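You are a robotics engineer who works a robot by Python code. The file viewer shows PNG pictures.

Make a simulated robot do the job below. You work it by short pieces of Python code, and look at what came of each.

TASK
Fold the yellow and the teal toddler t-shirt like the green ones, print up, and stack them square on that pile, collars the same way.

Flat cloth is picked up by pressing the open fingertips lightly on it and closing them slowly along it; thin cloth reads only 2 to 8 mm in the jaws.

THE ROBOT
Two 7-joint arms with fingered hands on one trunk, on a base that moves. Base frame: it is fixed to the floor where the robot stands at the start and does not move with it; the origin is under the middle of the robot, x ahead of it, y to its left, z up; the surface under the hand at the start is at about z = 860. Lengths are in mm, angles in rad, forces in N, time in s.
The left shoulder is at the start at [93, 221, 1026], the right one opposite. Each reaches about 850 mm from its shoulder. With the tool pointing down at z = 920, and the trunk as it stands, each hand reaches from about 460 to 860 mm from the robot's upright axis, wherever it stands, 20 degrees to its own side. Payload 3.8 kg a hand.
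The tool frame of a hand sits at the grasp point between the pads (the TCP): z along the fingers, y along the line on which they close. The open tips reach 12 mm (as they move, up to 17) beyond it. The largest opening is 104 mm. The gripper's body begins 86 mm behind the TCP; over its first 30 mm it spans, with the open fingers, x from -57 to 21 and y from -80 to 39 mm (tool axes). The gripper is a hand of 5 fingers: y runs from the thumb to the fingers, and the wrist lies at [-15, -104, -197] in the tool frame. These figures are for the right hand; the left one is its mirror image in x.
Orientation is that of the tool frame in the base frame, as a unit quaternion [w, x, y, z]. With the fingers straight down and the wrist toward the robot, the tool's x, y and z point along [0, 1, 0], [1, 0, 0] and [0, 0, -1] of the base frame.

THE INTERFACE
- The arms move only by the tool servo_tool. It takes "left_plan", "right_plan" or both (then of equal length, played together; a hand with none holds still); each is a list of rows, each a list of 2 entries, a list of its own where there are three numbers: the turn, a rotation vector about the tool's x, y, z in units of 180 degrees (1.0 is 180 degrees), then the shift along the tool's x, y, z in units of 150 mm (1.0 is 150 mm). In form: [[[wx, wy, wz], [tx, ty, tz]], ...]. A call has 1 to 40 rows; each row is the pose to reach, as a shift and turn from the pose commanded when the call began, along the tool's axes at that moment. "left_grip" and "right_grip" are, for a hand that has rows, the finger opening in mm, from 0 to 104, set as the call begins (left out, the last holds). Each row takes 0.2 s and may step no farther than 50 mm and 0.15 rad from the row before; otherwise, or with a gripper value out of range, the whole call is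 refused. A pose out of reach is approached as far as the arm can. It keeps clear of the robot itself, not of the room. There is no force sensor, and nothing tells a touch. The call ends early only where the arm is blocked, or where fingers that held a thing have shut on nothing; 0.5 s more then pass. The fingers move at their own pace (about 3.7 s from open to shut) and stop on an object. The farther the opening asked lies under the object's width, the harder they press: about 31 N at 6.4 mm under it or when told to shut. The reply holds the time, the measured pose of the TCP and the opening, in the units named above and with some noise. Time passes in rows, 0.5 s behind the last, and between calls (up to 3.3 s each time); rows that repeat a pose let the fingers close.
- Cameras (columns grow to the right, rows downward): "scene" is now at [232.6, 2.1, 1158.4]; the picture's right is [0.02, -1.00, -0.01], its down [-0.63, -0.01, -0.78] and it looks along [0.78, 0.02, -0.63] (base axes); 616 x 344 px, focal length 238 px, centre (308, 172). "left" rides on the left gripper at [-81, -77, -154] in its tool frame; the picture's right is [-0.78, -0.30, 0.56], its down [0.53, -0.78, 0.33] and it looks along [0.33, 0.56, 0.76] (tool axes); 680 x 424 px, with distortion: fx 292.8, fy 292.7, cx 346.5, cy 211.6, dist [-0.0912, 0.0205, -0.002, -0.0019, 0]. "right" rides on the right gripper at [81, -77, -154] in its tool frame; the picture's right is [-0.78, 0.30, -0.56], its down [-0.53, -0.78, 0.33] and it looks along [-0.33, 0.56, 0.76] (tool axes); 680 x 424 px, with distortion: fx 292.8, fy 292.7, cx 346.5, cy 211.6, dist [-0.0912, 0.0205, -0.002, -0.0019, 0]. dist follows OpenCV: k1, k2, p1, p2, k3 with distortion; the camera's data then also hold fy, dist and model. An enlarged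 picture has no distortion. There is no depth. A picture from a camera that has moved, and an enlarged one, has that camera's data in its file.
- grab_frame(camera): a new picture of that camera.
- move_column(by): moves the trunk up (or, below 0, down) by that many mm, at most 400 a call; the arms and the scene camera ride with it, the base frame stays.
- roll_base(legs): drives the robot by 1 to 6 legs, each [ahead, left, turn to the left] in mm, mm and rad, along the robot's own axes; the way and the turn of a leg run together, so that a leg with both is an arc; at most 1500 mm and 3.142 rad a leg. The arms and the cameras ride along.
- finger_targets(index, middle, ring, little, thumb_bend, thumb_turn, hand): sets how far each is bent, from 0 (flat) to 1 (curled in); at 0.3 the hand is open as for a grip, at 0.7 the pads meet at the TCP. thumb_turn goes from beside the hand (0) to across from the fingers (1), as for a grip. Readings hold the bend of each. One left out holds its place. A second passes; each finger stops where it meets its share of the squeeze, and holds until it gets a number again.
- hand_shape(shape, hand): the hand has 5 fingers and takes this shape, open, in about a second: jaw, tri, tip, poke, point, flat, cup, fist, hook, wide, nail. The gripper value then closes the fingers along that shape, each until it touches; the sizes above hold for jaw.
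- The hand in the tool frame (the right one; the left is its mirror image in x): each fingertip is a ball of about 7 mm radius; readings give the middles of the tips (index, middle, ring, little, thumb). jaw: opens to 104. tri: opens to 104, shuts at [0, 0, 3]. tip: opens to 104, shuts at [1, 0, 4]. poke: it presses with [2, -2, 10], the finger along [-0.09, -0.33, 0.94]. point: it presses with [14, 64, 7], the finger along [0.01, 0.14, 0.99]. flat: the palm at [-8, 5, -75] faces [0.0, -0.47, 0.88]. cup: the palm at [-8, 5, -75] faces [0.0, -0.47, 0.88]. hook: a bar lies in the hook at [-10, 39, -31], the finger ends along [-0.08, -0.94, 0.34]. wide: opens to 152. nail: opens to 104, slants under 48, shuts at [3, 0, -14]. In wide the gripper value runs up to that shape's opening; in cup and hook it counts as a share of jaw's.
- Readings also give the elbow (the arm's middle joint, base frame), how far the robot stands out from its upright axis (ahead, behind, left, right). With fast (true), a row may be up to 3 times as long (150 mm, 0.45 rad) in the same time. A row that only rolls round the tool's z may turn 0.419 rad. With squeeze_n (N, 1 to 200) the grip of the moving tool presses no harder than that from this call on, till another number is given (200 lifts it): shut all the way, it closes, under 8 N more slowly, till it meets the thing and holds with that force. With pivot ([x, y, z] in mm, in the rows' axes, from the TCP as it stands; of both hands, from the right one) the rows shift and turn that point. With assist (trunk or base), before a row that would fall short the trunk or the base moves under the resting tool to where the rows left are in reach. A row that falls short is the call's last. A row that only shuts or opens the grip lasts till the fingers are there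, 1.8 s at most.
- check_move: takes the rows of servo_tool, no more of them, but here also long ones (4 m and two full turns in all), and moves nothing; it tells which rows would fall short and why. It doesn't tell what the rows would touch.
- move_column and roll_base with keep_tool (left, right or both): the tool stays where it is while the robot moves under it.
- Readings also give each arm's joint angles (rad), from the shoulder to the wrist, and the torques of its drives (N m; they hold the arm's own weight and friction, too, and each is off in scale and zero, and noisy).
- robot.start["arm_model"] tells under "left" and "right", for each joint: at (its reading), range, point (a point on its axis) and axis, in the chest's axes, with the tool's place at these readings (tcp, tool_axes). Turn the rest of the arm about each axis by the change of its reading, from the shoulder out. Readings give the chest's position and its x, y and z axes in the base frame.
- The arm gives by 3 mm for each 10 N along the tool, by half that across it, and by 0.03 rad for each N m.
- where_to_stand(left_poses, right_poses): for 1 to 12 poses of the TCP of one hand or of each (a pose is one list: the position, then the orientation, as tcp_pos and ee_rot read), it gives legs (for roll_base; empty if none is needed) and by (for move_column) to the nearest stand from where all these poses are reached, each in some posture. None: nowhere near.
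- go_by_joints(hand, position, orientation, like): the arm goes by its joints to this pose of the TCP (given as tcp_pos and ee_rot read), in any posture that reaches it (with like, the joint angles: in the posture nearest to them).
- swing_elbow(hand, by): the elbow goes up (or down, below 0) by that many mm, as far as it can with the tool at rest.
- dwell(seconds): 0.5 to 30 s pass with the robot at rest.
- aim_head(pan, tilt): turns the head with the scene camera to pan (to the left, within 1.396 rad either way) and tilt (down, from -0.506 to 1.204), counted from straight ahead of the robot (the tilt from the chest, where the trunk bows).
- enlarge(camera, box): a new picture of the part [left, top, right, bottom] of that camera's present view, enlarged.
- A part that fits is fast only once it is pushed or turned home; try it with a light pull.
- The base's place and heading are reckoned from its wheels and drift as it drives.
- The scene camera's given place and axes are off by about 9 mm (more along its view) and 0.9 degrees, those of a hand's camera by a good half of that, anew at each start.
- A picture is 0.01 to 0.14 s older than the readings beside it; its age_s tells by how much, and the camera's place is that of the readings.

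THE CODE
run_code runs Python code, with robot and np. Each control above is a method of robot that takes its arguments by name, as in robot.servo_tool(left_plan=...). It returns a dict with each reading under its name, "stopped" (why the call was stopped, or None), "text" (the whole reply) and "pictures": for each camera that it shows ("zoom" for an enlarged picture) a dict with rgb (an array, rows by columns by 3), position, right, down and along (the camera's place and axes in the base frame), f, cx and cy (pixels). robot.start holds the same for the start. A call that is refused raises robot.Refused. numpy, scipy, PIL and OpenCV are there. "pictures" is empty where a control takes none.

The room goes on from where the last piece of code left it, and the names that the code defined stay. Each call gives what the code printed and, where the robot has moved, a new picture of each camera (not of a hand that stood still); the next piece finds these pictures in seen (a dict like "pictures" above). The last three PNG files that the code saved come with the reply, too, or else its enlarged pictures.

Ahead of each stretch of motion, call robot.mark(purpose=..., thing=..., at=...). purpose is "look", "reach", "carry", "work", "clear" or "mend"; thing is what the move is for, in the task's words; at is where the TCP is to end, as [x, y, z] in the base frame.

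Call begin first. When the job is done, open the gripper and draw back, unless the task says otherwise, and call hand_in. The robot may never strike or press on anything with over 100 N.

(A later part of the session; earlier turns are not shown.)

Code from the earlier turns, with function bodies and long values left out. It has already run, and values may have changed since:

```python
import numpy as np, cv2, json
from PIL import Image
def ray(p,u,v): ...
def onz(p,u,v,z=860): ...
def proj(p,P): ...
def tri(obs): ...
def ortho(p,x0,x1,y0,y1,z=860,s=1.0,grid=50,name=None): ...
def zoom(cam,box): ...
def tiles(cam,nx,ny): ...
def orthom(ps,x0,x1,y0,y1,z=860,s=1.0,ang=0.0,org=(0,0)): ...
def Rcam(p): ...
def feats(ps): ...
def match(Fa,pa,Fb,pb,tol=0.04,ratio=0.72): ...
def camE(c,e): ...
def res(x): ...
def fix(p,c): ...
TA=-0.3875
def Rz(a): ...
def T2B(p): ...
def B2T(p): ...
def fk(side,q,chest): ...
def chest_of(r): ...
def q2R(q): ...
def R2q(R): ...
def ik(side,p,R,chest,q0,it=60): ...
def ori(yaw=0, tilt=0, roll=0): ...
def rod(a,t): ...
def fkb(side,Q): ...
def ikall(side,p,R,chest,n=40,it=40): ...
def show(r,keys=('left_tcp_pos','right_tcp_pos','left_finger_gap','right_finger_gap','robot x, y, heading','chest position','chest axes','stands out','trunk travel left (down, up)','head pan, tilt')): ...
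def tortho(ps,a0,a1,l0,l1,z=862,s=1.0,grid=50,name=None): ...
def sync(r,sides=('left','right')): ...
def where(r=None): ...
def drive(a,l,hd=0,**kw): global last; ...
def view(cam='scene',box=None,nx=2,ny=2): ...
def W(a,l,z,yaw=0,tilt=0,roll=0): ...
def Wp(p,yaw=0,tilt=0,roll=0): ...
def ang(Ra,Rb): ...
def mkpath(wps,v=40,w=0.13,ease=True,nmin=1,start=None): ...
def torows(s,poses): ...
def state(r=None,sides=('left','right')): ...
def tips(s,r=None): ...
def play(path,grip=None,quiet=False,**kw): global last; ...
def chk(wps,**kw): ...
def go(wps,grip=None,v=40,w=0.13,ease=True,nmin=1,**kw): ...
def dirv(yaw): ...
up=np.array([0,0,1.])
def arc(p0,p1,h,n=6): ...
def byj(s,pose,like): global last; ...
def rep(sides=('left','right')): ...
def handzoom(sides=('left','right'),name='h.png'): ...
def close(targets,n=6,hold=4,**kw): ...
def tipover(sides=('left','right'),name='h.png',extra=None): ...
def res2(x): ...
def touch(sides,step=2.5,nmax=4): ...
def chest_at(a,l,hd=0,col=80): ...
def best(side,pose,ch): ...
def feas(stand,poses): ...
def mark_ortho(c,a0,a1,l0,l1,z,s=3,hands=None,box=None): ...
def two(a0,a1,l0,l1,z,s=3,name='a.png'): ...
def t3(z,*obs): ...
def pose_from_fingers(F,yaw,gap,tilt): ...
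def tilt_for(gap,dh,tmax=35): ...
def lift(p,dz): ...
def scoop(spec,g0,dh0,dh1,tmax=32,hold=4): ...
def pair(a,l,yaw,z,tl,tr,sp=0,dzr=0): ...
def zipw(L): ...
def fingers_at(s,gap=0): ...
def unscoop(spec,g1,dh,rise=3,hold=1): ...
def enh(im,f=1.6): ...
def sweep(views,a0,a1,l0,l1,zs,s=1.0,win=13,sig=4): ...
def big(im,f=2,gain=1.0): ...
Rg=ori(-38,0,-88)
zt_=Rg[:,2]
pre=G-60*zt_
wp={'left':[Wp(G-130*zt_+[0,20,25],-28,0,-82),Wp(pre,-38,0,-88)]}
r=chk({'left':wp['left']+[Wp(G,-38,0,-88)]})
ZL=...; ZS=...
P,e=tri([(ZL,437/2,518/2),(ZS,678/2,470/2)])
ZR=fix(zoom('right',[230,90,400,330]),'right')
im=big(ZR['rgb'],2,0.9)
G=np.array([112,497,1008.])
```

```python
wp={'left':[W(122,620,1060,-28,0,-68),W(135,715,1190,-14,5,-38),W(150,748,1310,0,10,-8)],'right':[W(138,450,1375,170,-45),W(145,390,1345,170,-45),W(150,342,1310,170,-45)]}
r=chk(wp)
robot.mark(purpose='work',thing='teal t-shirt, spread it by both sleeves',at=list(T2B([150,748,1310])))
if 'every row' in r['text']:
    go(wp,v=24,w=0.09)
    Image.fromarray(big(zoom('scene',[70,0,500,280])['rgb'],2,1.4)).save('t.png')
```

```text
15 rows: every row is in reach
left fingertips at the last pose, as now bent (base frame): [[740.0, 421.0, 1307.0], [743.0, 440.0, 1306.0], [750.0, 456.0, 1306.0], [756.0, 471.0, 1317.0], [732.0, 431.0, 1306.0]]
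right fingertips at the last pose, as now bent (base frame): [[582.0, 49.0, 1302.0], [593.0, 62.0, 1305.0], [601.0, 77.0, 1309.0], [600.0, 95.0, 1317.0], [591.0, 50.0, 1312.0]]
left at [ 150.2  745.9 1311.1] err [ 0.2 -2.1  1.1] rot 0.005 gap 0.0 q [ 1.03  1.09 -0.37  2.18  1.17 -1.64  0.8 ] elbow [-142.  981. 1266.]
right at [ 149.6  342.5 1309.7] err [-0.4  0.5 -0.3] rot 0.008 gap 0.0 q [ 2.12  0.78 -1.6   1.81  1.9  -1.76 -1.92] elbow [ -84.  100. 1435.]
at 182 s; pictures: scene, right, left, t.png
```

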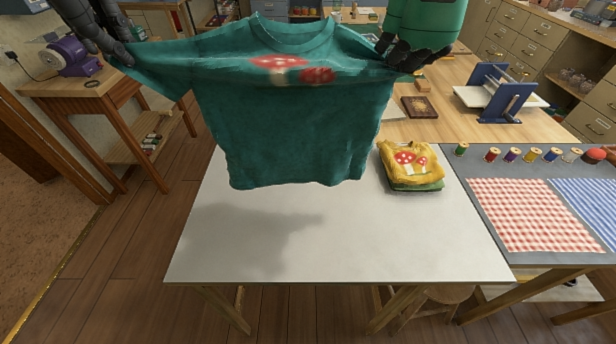

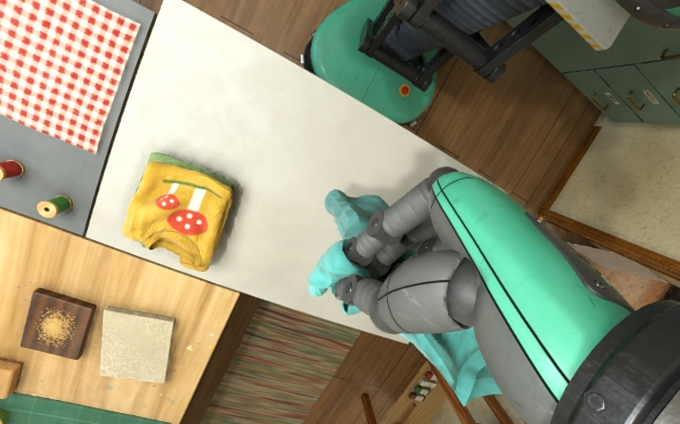

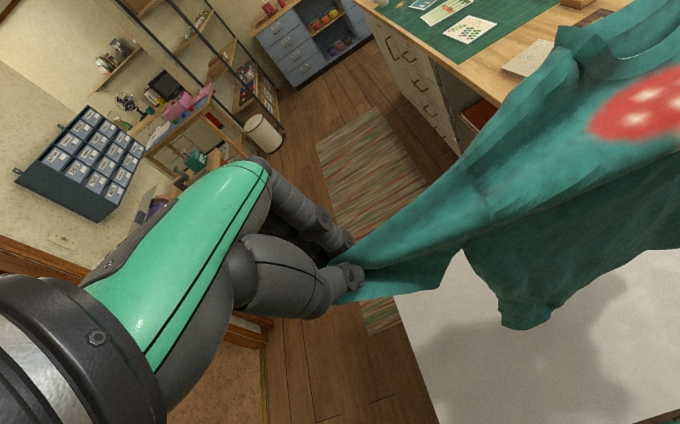

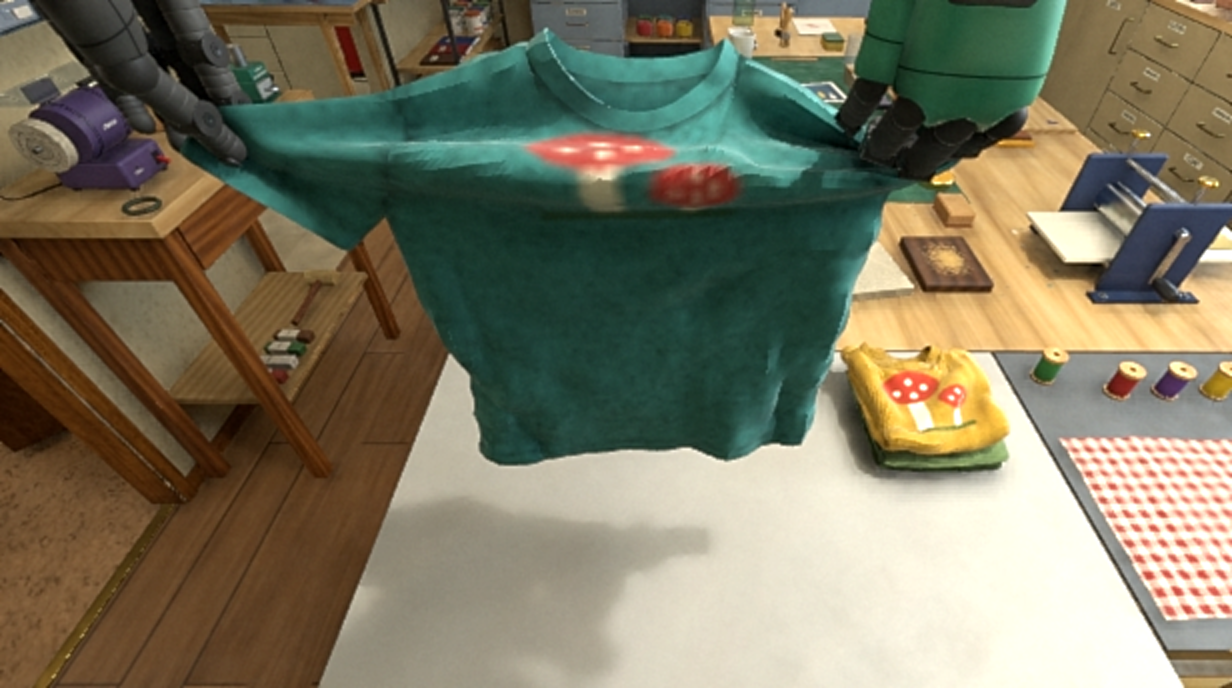

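```python
poses=[('left',W(450,760,1185,0,35,-5)),('right',W(450,362,1185,170,-68)),('left',W(290,760,1010,0,35,-5)),('right',W(290,362,1010,170,-60)),('left',W(125,760,890,-10,20,0)),('right',W(125,362,895,165,-45))]
for st in [(-293,505,0,270),(-293,505,0,200),(-293,505,0,150),(-270,540,0,150),(-270,540,0,200),(-330,540,0,150)]: feas(st,poses)
ZS=fix(zoom('scene',[200,100,400,215]),'scene'); ZL=fix(zoom('left',[440,200,680,350]),'left')
Image.fromarray(big(ZS['rgb'],1.5,1.5)).save('a.png'); Image.fromarray(big(ZL['rgb'],1.5,1.5)).save('h.png')
```

```text
(-293, 505, 0, 270)  1.16  0.61  0.69  0.76  0.47  0.63
(-293, 505, 0, 200)  1.17  0.61  0.52  0.59  0.25  0.46
(-293, 505, 0, 150)  1.01  0.57  0.43  0.52  0.11  0.38
(-270, 540, 0, 150)  1.02  0.57  0.33  0.51   --   0.26
(-270, 540, 0, 200)  0.85  0.63  0.42  0.69  0.16  0.35
(-330, 540, 0, 150)  1.04   --   0.56  0.66  0.20  0.48
at 182 s; pictures: a.png, h.png
```

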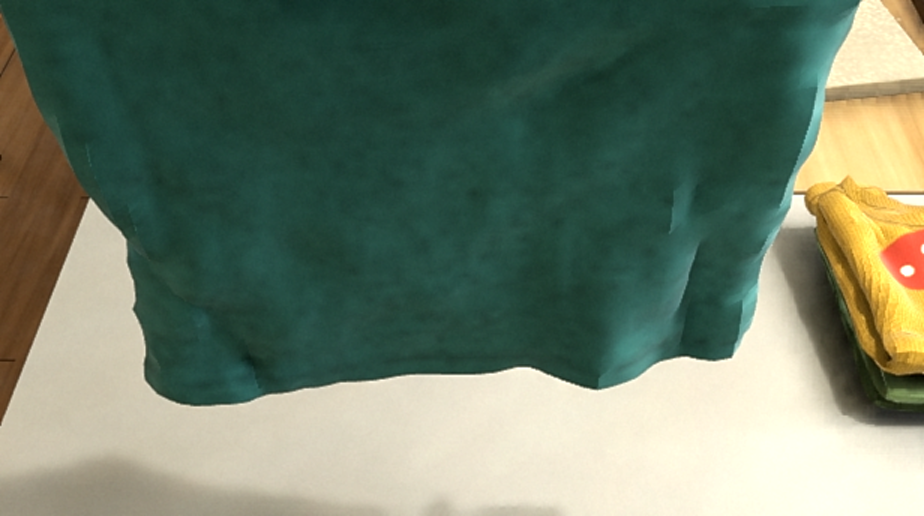

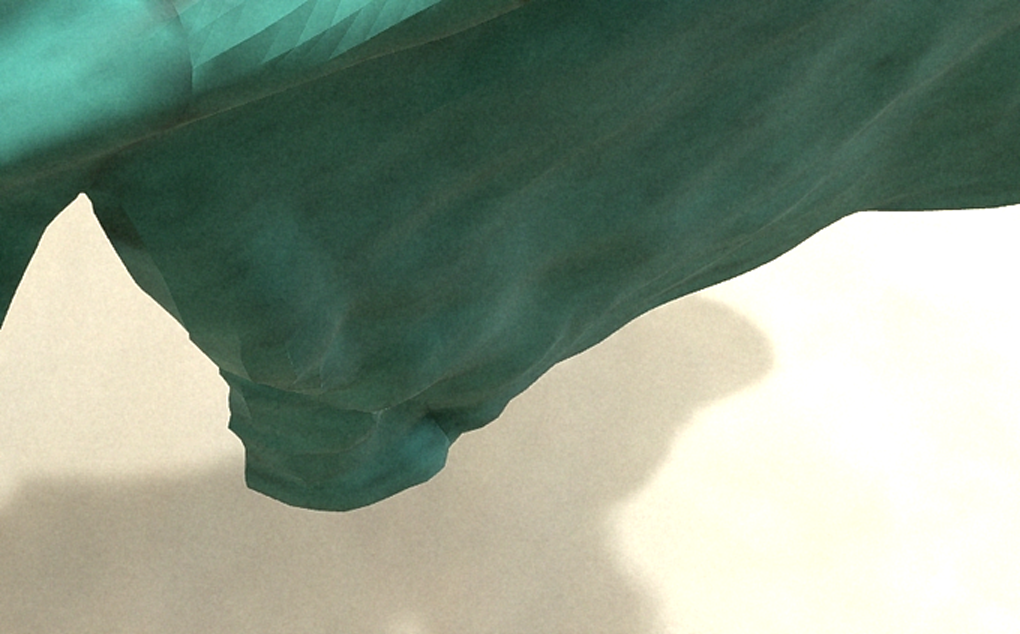

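```python
o,d=ray(ZS,450/1.5,372/1.5); t=(150-B2T(o)[0])/(Rz(-TA)@d)[0]; print('hem',B2T(o+d*t))
w1={'left':[W(300,755,1270,0,22,-8),W(460,762,1195,0,35,-5),W(470,762,1148,0,35,-5)],'right':[W(300,353,1270,170,-58),W(460,362,1195,170,-68),W(470,362,1148,170,-68)]}
w2={'left':[W(430,762,1100,0,35,-5),W(350,762,1030,0,38,-5),W(260,762,962,-3,38,-3),W(190,762,920,-5,34,0),W(142,762,900,-8,28,0)],
    'right':[W(430,362,1100,170,-66),W(350,362,1030,170,-64),W(260,362,964,170,-60),W(190,362,924,168,-55),W(142,362,904,165,-50)]}
r=chk({s:w1[s]+w2[s] for s in w1})
robot.mark(purpose='carry',thing='teal t-shirt, lay it flat face down',at=list(T2B([142,762,900])))
if 'every row' in r['text']:
    go(w1,v=22,w=0.08)
    Image.fromarray(big(zoom('scene',[170,20,460,200])['rgb'],1.6,1.3)).save('t.png')
```

```text
hem [ 150.     515.028 1036.343]
22 rows: every row is in reach
left fingertips at the last pose, as now bent (base frame): [[739.0, 438.0, 898.0], [742.0, 457.0, 897.0], [751.0, 471.0, 900.0], [755.0, 486.0, 912.0], [732.0, 449.0, 894.0]]
right fingertips at the last pose, as now bent (base frame): [[583.0, 71.0, 897.0], [594.0, 83.0, 899.0], [603.0, 98.0, 903.0], [604.0, 116.0, 911.0], [591.0, 72.0, 907.0]]
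left at [ 471.1  759.6 1150.1] err [ 1.1 -2.4  2.1] rot 0.005 gap 0.0 q [ 1.02  0.52 -0.68  1.09  0.51 -0.57  0.42] elbow [ -45.  855. 1197.]
right at [ 469.8  362.1 1147.7] err [-0.2  0.1 -0.3] rot 0.005 gap 0.0 q [ 1.6  -0.02 -1.7   0.32  1.41 -1.08 -2.56] elbow [  11.  321. 1322.]
at 187 s; pictures: scene, right, left, t.png
```

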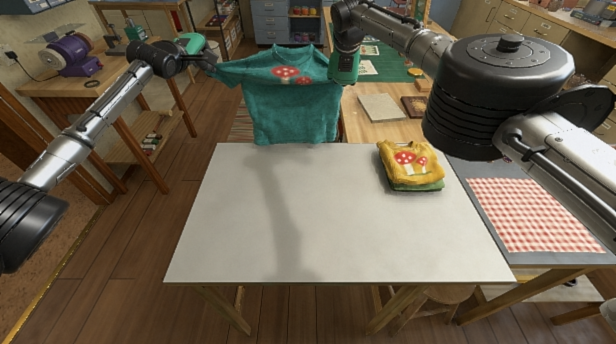

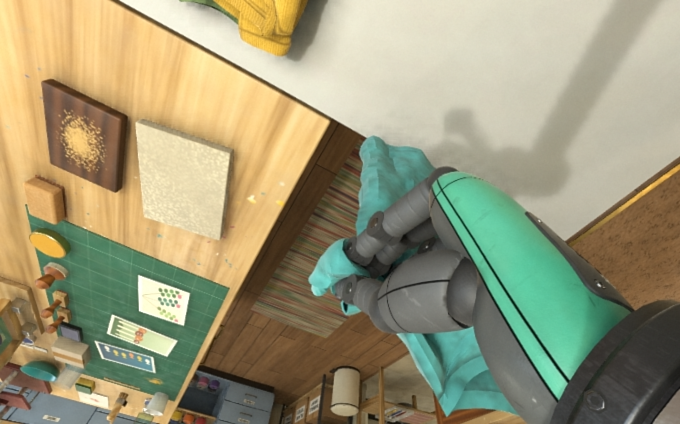

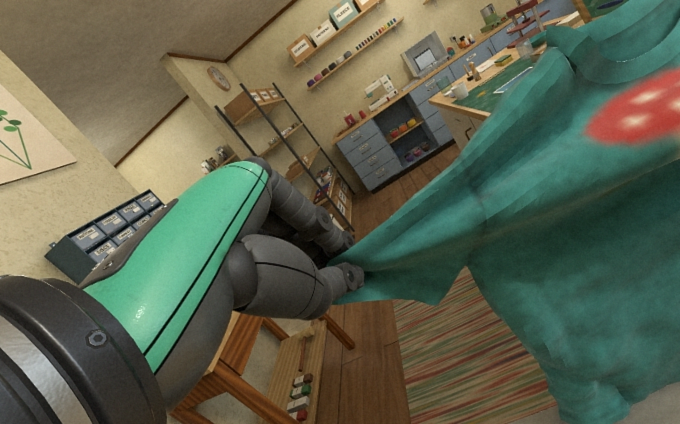

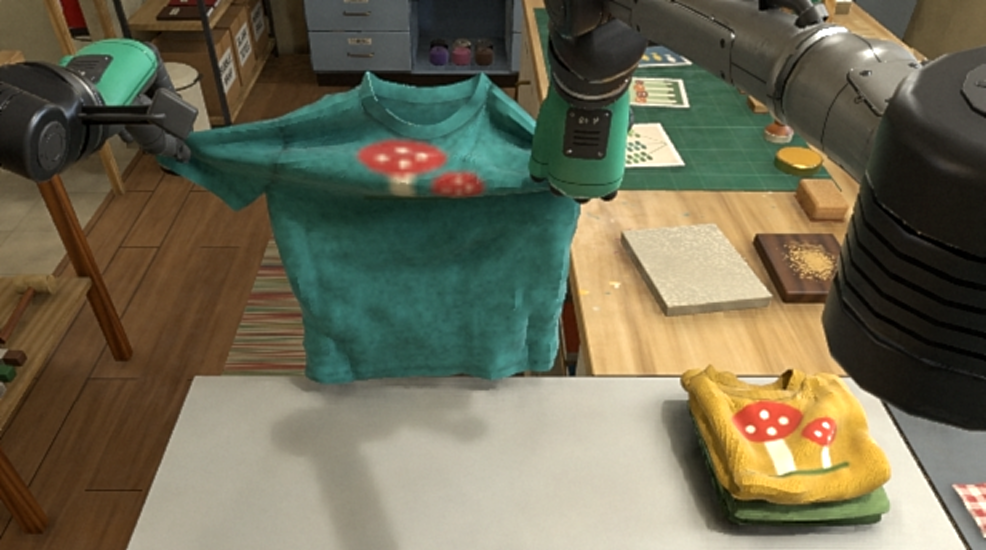

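```python
go(w2,v=18,w=0.07)
V=view(box=[150,120,450,300]); tortho(V,-30,530,200,850,z=866,s=1.7,name='t.png')
```

```text
left at [142.  761.1 900.7] err [ 0.  -0.9  0.7] rot 0.007 gap 0.0 q [-0.38  0.73 -0.19  2.   -0.18 -0.38  0.84] elbow [-337.  920. 1103.]
right at [142.2 361.9 904. ] err [ 0.2 -0.1  0. ] rot 0.005 gap 0.0 q [ 1.47  0.64 -2.07  1.87  1.03 -1.08 -1.45] elbow [ -34.  130. 1277.]
at 193 s; pictures: scene, right, left, t.png
```

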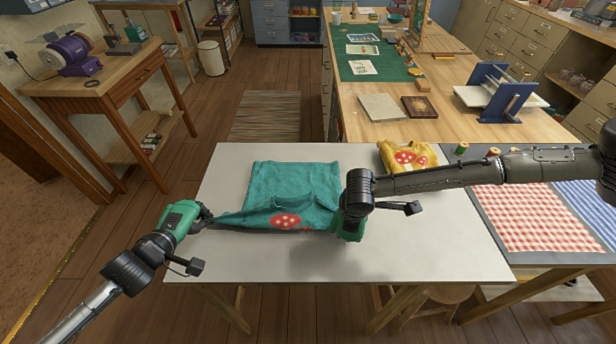

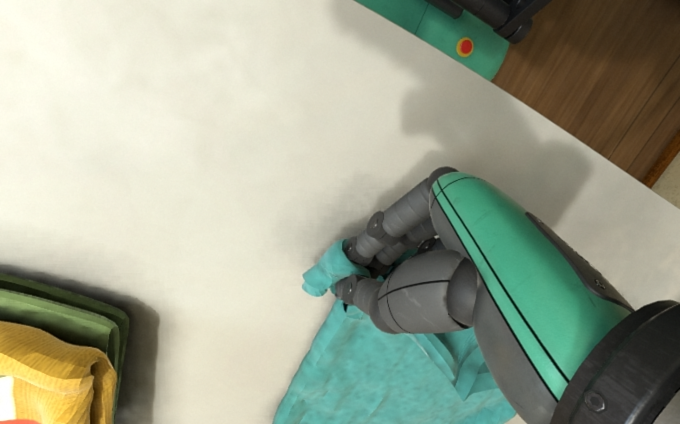

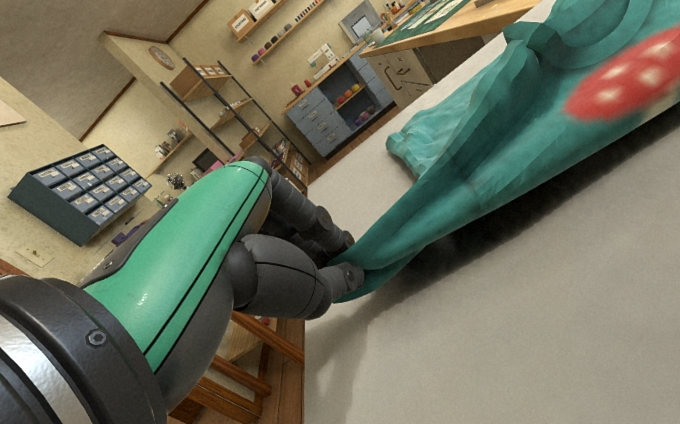

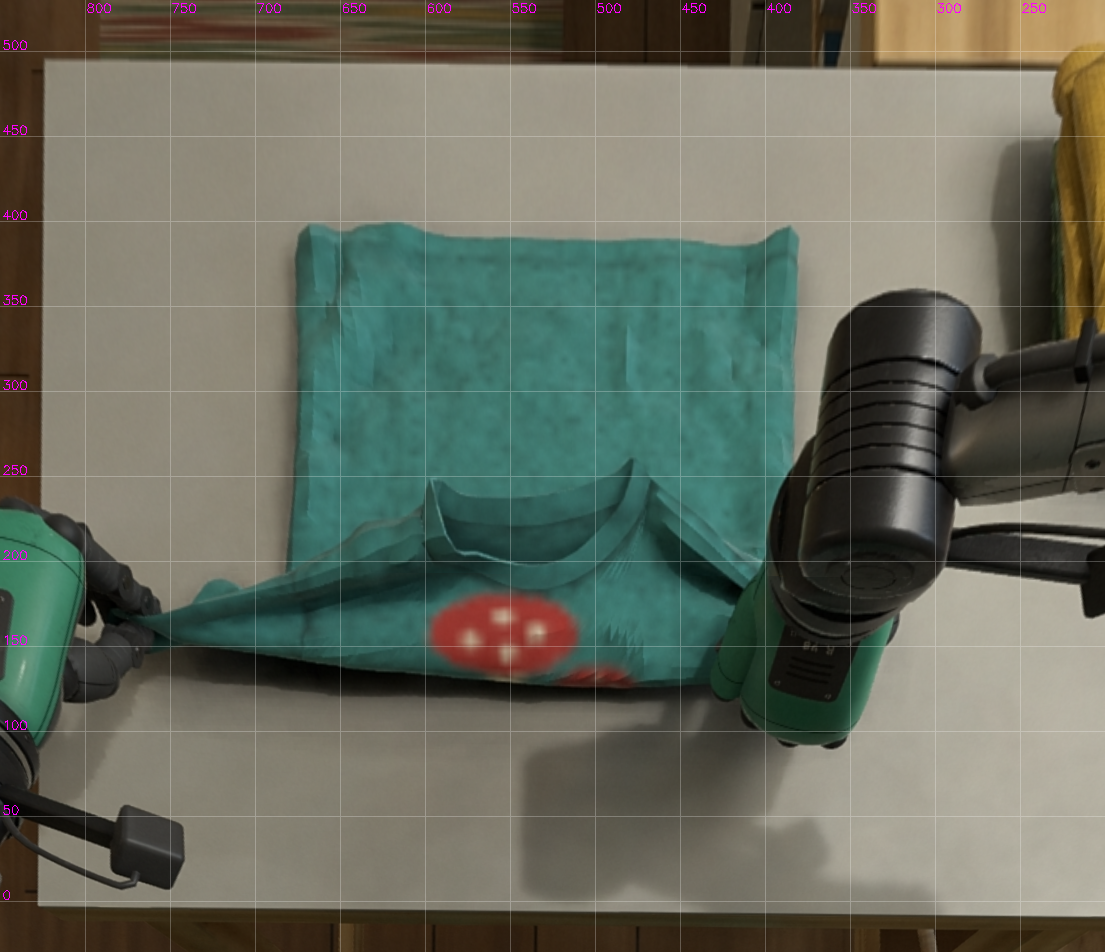

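```python
wp={'left':[W(122,748,882,-8,32,0)],'right':[W(132,366,888,165,-50)]}
r=chk(wp)
if 'every row' in r['text']:
    go(wp,v=7,w=0.05)
    V=view(box=[150,120,450,300]); tortho(V,-30,450,250,850,z=866,s=1.8,name='t.png')
    Image.fromarray(big(zoom('left',[320,0,680,320])['rgb'],1.5,1.5)).save('h.png')
```

```text
3 rows: every row is in reach
left fingertips at the last pose, as now bent (base frame): [[715.0, 432.0, 881.0], [718.0, 451.0, 879.0], [727.0, 466.0, 882.0], [730.0, 481.0, 894.0], [709.0, 443.0, 876.0]]
right fingertips at the last pose, as now bent (base frame): [[575.0, 78.0, 881.0], [587.0, 91.0, 883.0], [595.0, 105.0, 887.0], [596.0, 124.0, 895.0], [583.0, 79.0, 891.0]]
left at [122.2 747.8 882.3] err [ 0.2 -0.2  0.3] rot 0.003 gap 0.0 q [-0.48  0.55 -0.13  1.97 -0.34 -0.24  0.81] elbow [-371.  877. 1084.]
right at [132.2 365.8 888. ] err [ 0.2 -0.2  0. ] rot 0.005 gap 0.0 q [ 1.45  0.62 -2.09  1.86  1.   -1.06 -1.4 ] elbow [ -32.  136. 1270.]
at 195 s; pictures: scene, right, left, t.png, h.png
```

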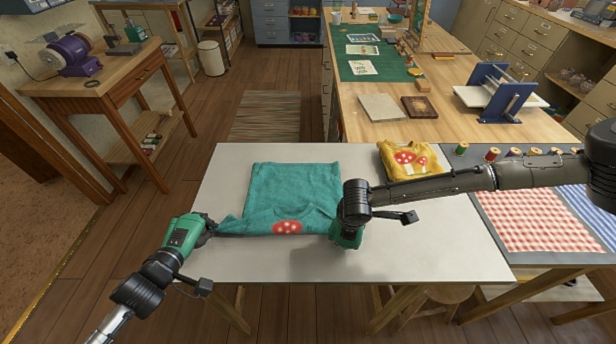

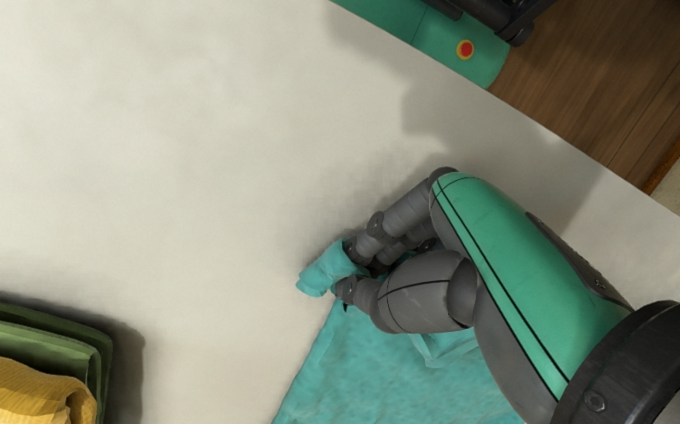

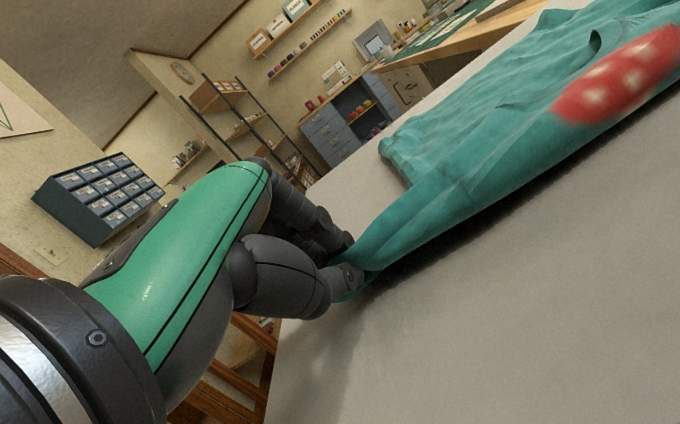

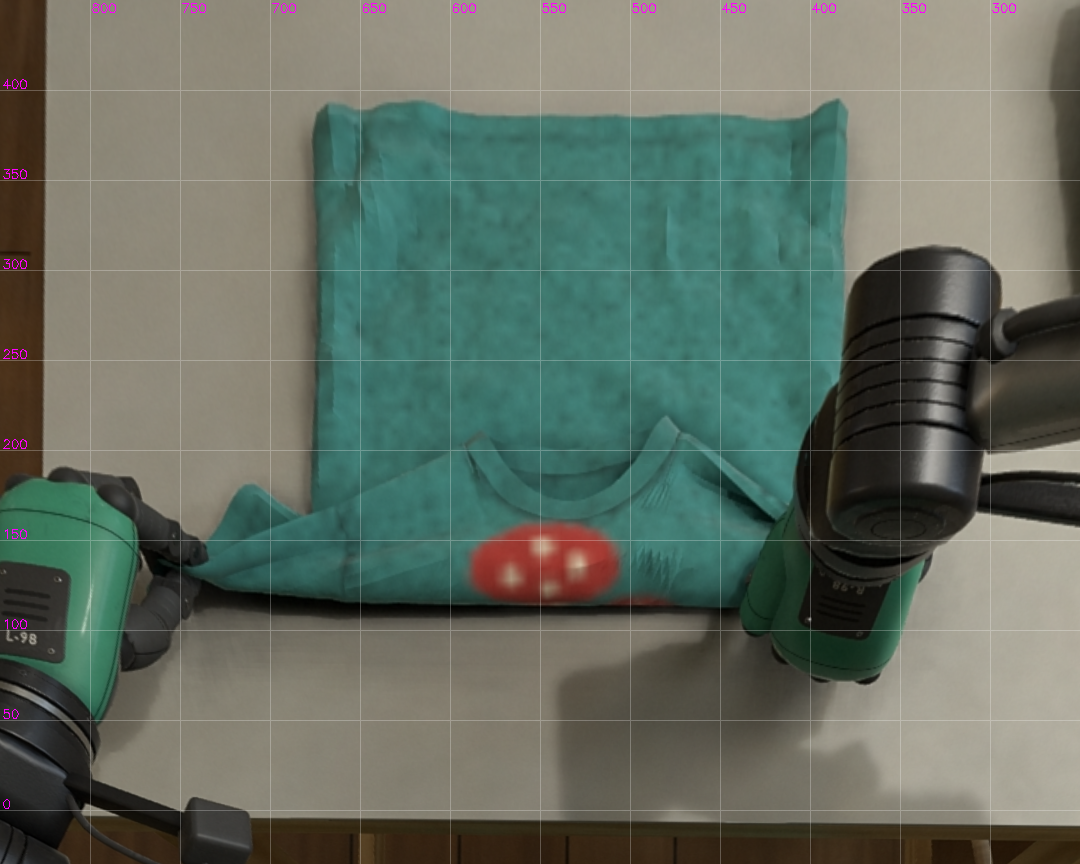

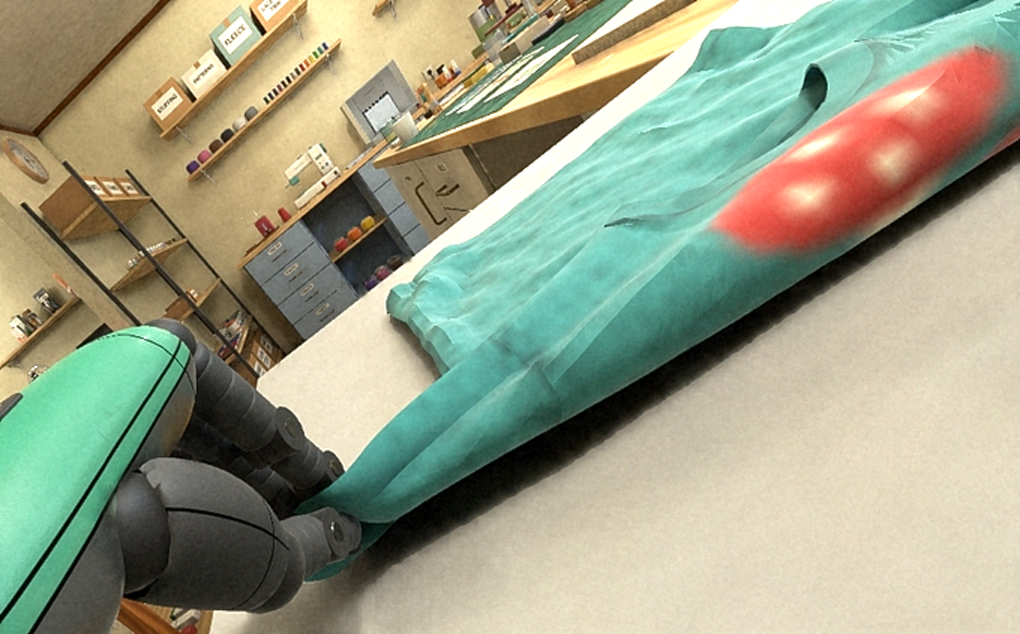

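```python
ZS=fix(zoom('scene',[250,185,360,245]),'scene'); ZL=fix(zoom('left',[490,10,680,150]),'left'); ZR=fix(zoom('right',[280,220,520,424]),'right')
Image.fromarray(enh(ZS['rgb'],2)).save('a.png'); Image.fromarray(enh(ZL['rgb'],1.8)).save('h.png'); Image.fromarray(enh(ZR['rgb'],2)).save('t.png')
```

```text
at 195 s; pictures: a.png, h.png, t.png
```

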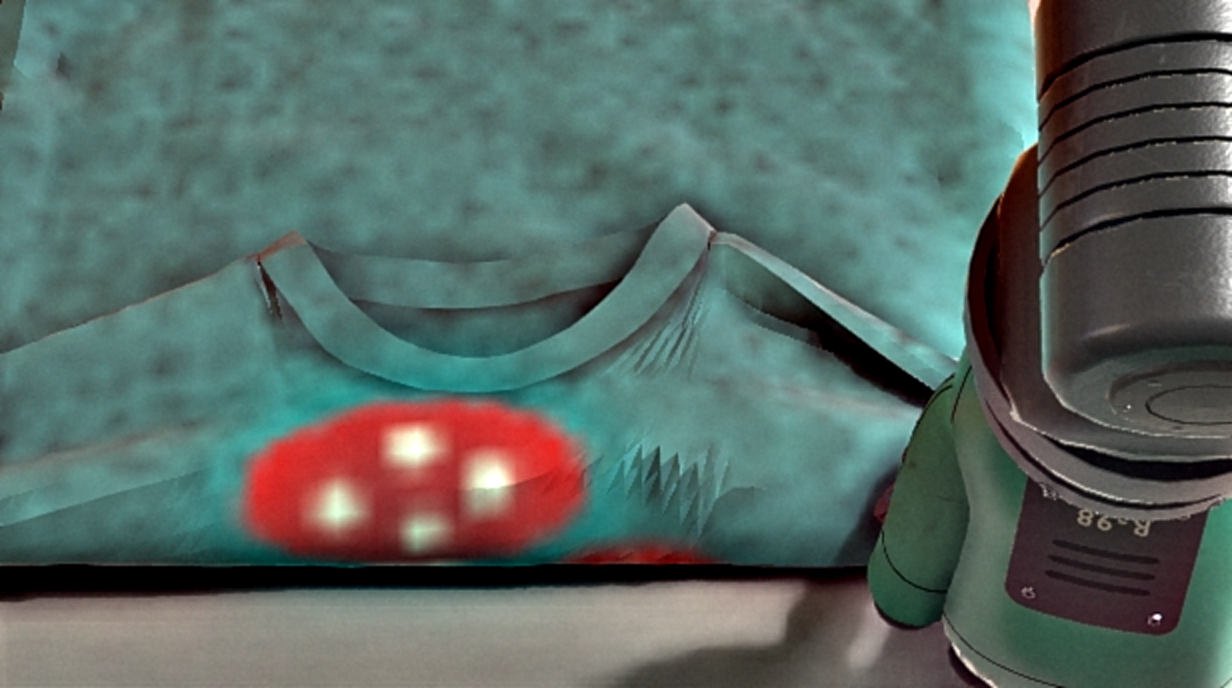

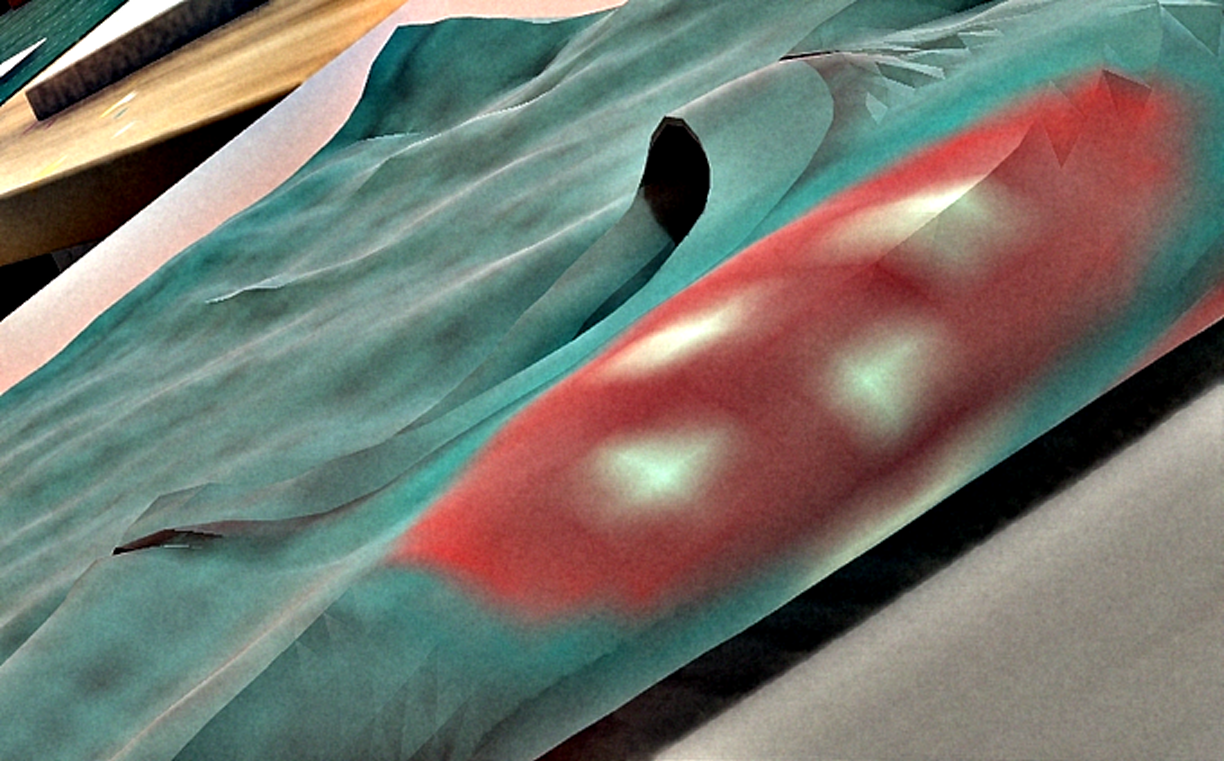

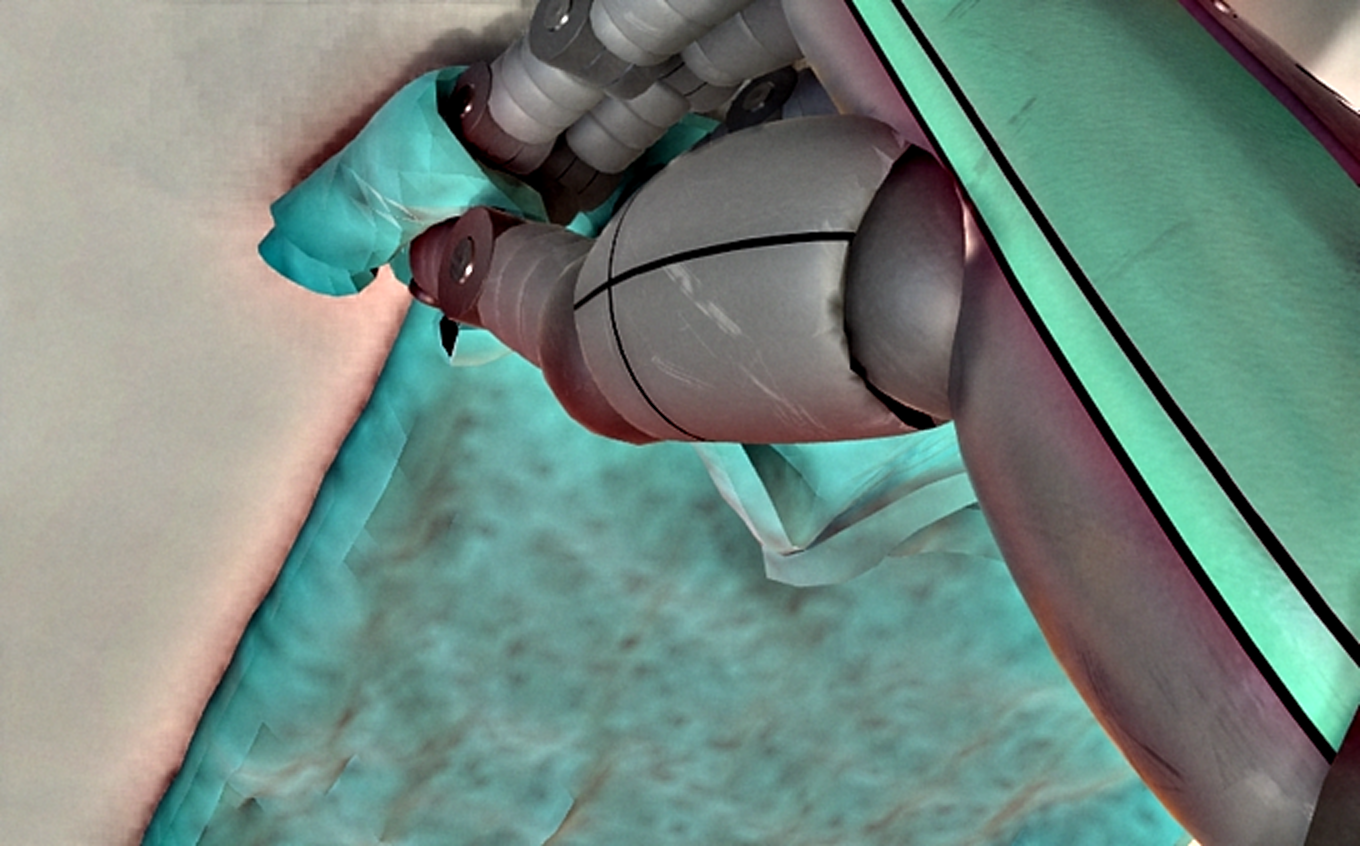

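```python
for n,o in [('R tip',[(ZS,683/2,204/2),(ZL,670/1.8,118/1.8),(ZR,768/2,575/2)]),('R neck base',[(ZS,712/2,237/2),(ZL,785/1.8,57/1.8),(ZR,790/2,550/2)]),('L tip',[(ZS,295/2,233/2),(ZL,160/1.8,495/1.8)]),('L base',[(ZS,258/2,260/2),(ZL,115/1.8,552/1.8)]),('top dot',[(ZS,412/2,445/2),(ZL,680/1.8,338/1.8)]),('left dot',[(ZS,337/2,507/2),(ZL,655/1.8,470/1.8)])]:
    P,e=tri(o); print(n,B2T(P).round(1),e)
```

```text
R tip [215.6 479.4 868.7] [1.2, 1.9, 0.9]
R neck base [201.6 473.9 872.8] [1.3, 3.2, 2.5]
L tip [200.6 579.  877. ] [2.0, 2.0]
L base [195.5 589.6 874.8] [0.2, 0.2]
top dot [139.6 547.2 876.2] [0.8, 0.8]
left dot [125.7 564.8 871.8] [0.7, 0.7]
at 195 s; pictures: none, as the robot has not moved
```

```python
robot.mark(purpose='clear',thing='teal t-shirt, right sleeve',at=list(T2B([100,330,950])))
go({'right':[W(130,362,893,165,-42),W(122,352,902,163,-30)]},grip=30,v=3,w=0.06,ease=False,nmin=6,quiet=True)
robot.mark(purpose='mend',thing='teal t-shirt, collar folded back',at=list(T2B([195,478,930])))
wp={'right':[W(108,335,950,150,-20),W(150,400,975,90,-5),W(195,470,960,45,0)]}
r=chk(wp)
if 'every row' in r['text']: go(wp,v=28,w=0.13)
V=view(box=[150,120,450,300]); tortho(V,-30,450,250,850,z=868,s=1.8,name='t.png')
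Image.fromarray(mark_ortho('right',60,260,400,620,872,s=4)).save('a.png')
```

```text
19 rows: every row is in reach
right fingertips at the last pose, as now bent (base frame): [[693.0, 170.0, 956.0], [700.0, 154.0, 956.0], [706.0, 140.0, 960.0], [714.0, 126.0, 973.0], [654.0, 147.0, 957.0]]
right at [195.  469.1 959.9] err [ 0.  -0.9 -0.1] rot 0.001 gap 28.6 q [ 1.55  0.63 -2.    1.7   1.11 -0.54  0.57] elbow [ -29.  134. 1299.]
at 201 s; pictures: scene, right, t.png, a.png
```

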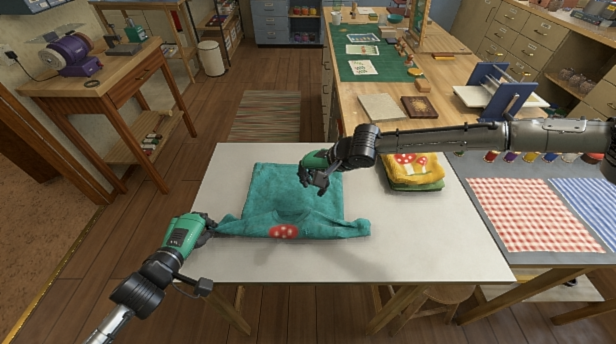

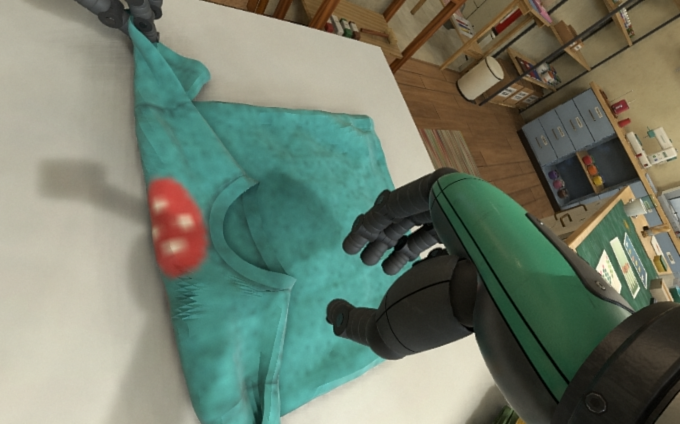

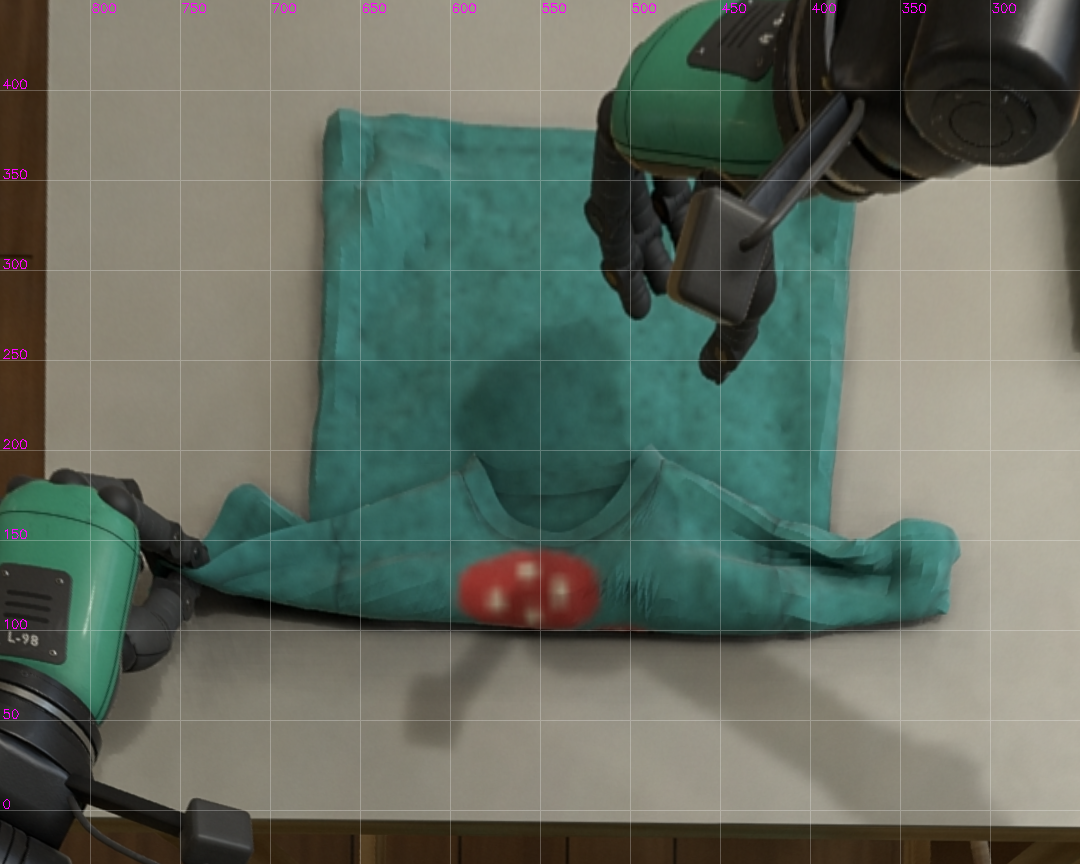

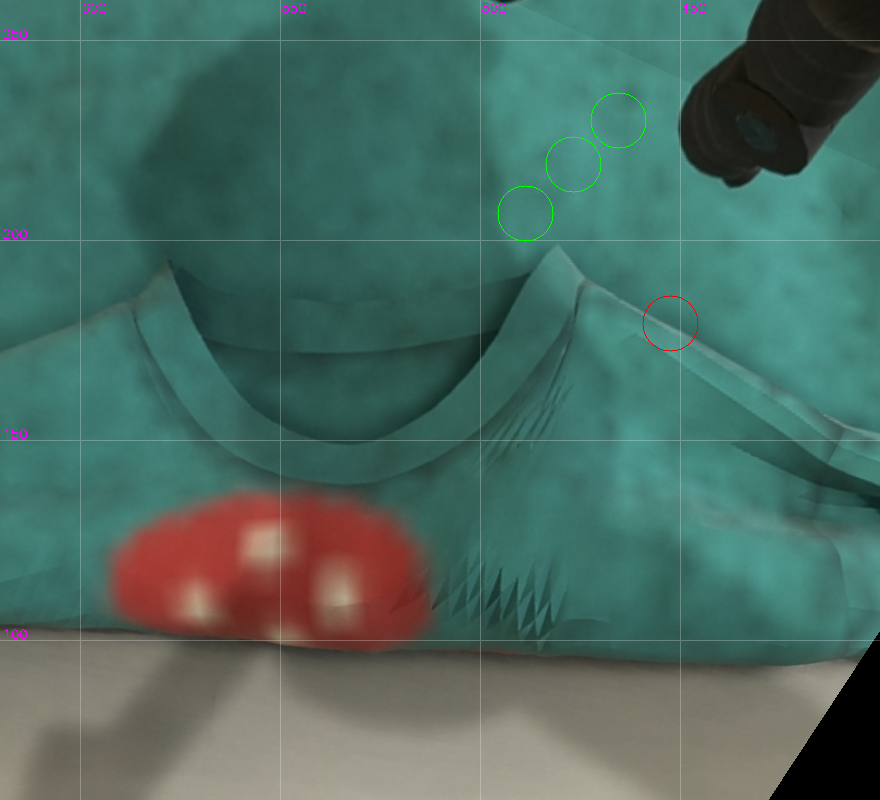

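```python
gC=np.array([189,477,0.])
go({'right':[Wp(gC+[2,0,915],5,0),Wp(gC+up*881,-8,-1)]},v=14,w=0.12,grip=28); rep(['right'])
touch(['right'],step=2,nmax=4); state(sides=['right']); rep(['right'])
Image.fromarray(enh(zoom('right',[270,190,430,350])['rgb'],2)).save('h.png')
```

```text
right at [189.1 476.4 881.1] err [ 0.1 -0.6  0.1] rot 0.002 gap 26.8 q [ 1.23  0.41 -1.84  1.59  0.53 -1.18  1.7 ] elbow [ -22.  195. 1213.]
right [0.59, 0.59, 0.59, 0.59, 0.6, 1.0] [13.74, 0.24, 10.16, 3.47, -0.73, 0.04, 0.0]
[[210.8, 479.1, 876.2], [208.8, 462.6, 876.9], [167.6, 479.7, 877.6]]
{'right': (2.2, 878.9, 13.25)}
{'right': (2.2, 876.7, 13.45)}
{'right': (1.9, 874.8, 13.16)}
{'right': (1.3, 873.5, 13.82)}
right at [188.5 476.7 873.5] err [-0.5 -0.3  0.5] rot 0.002 gap 27.8 q [ 1.21  0.4  -1.84  1.57  0.52 -1.17  1.7 ] elbow [ -23.  196. 1209.]
right [0.59, 0.59, 0.59, 0.59, 0.59, 1.0] [13.82, 0.6, 9.34, 3.32, -0.66, 0.0, -0.01]
[[210.2, 479.4, 868.5], [208.2, 462.9, 869.2], [166.9, 479.9, 870.0]]
at 206 s; pictures: scene, right, h.png
```

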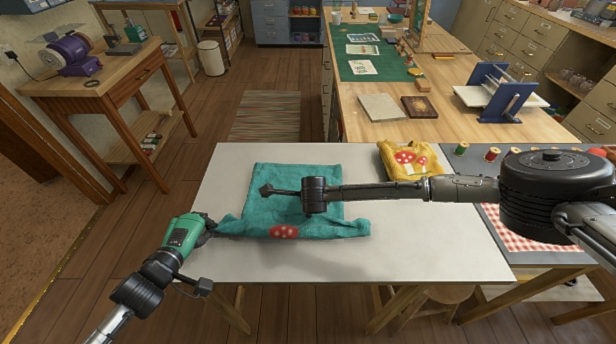

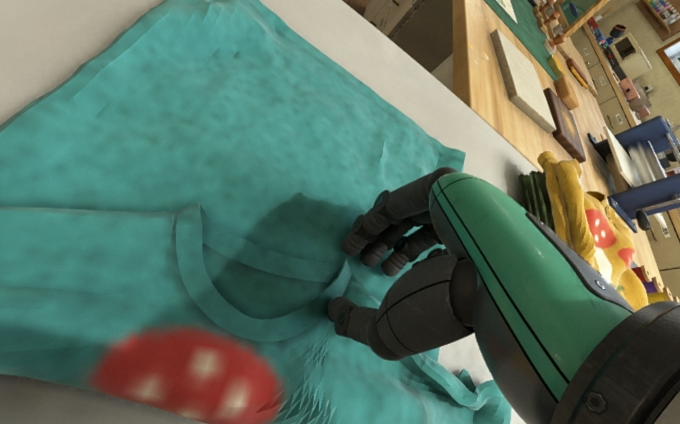

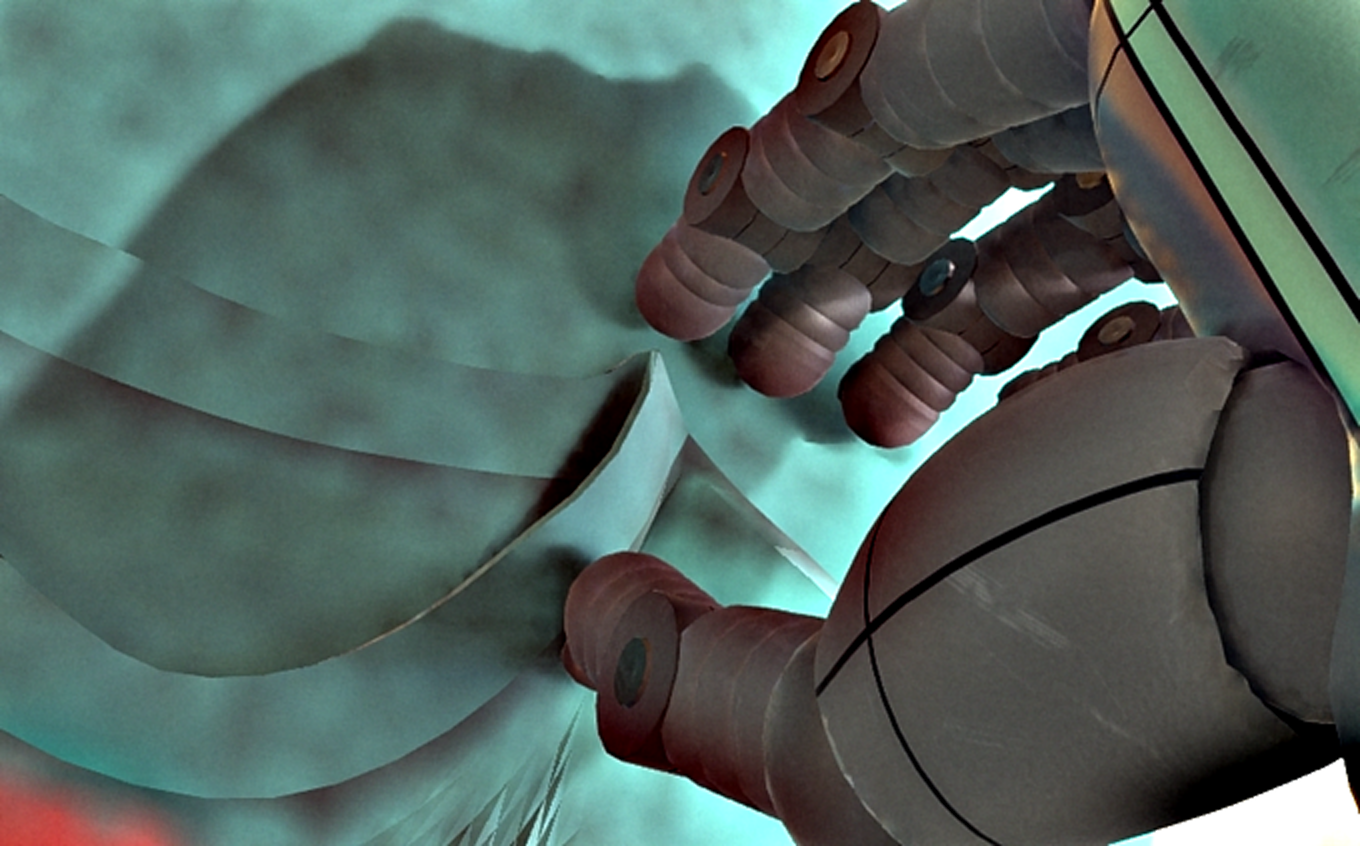

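```python
go({'right':[Wp(gC+up*875.5,-8,3)]},v=3,w=0.04,ease=False,quiet=True)
gC2=gC-dirv(-8)*10
close({'right':Wp(gC2+up*876.5,-8,3)},n=5,hold=3)
go({'right':[Wp(gC2+[-12,0,905],-8,8)]},v=10)
Image.fromarray(enh(zoom('right',[220,170,440,370])['rgb'],2)).save('h.png')
Image.fromarray(enh(zoom('left',[440,0,680,200])['rgb'],1.8)).save('a.png')
```

```text
right at [179.2 478.3 876.3] err [ 0.1 -0.1 -0.2] rot 0.003 gap 0.0 q [ 1.2   0.42 -1.86  1.64  0.4  -1.23  1.78] elbow [ -26.  193. 1205.]
right at [167.3 477.7 905. ] err [ 0.2 -0.7  0. ] rot 0.006 gap 0.0 q [ 1.23  0.45 -1.88  1.78  0.32 -1.33  1.85] elbow [ -27.  183. 1215.]
at 213 s; pictures: scene, right, h.png, a.png
```

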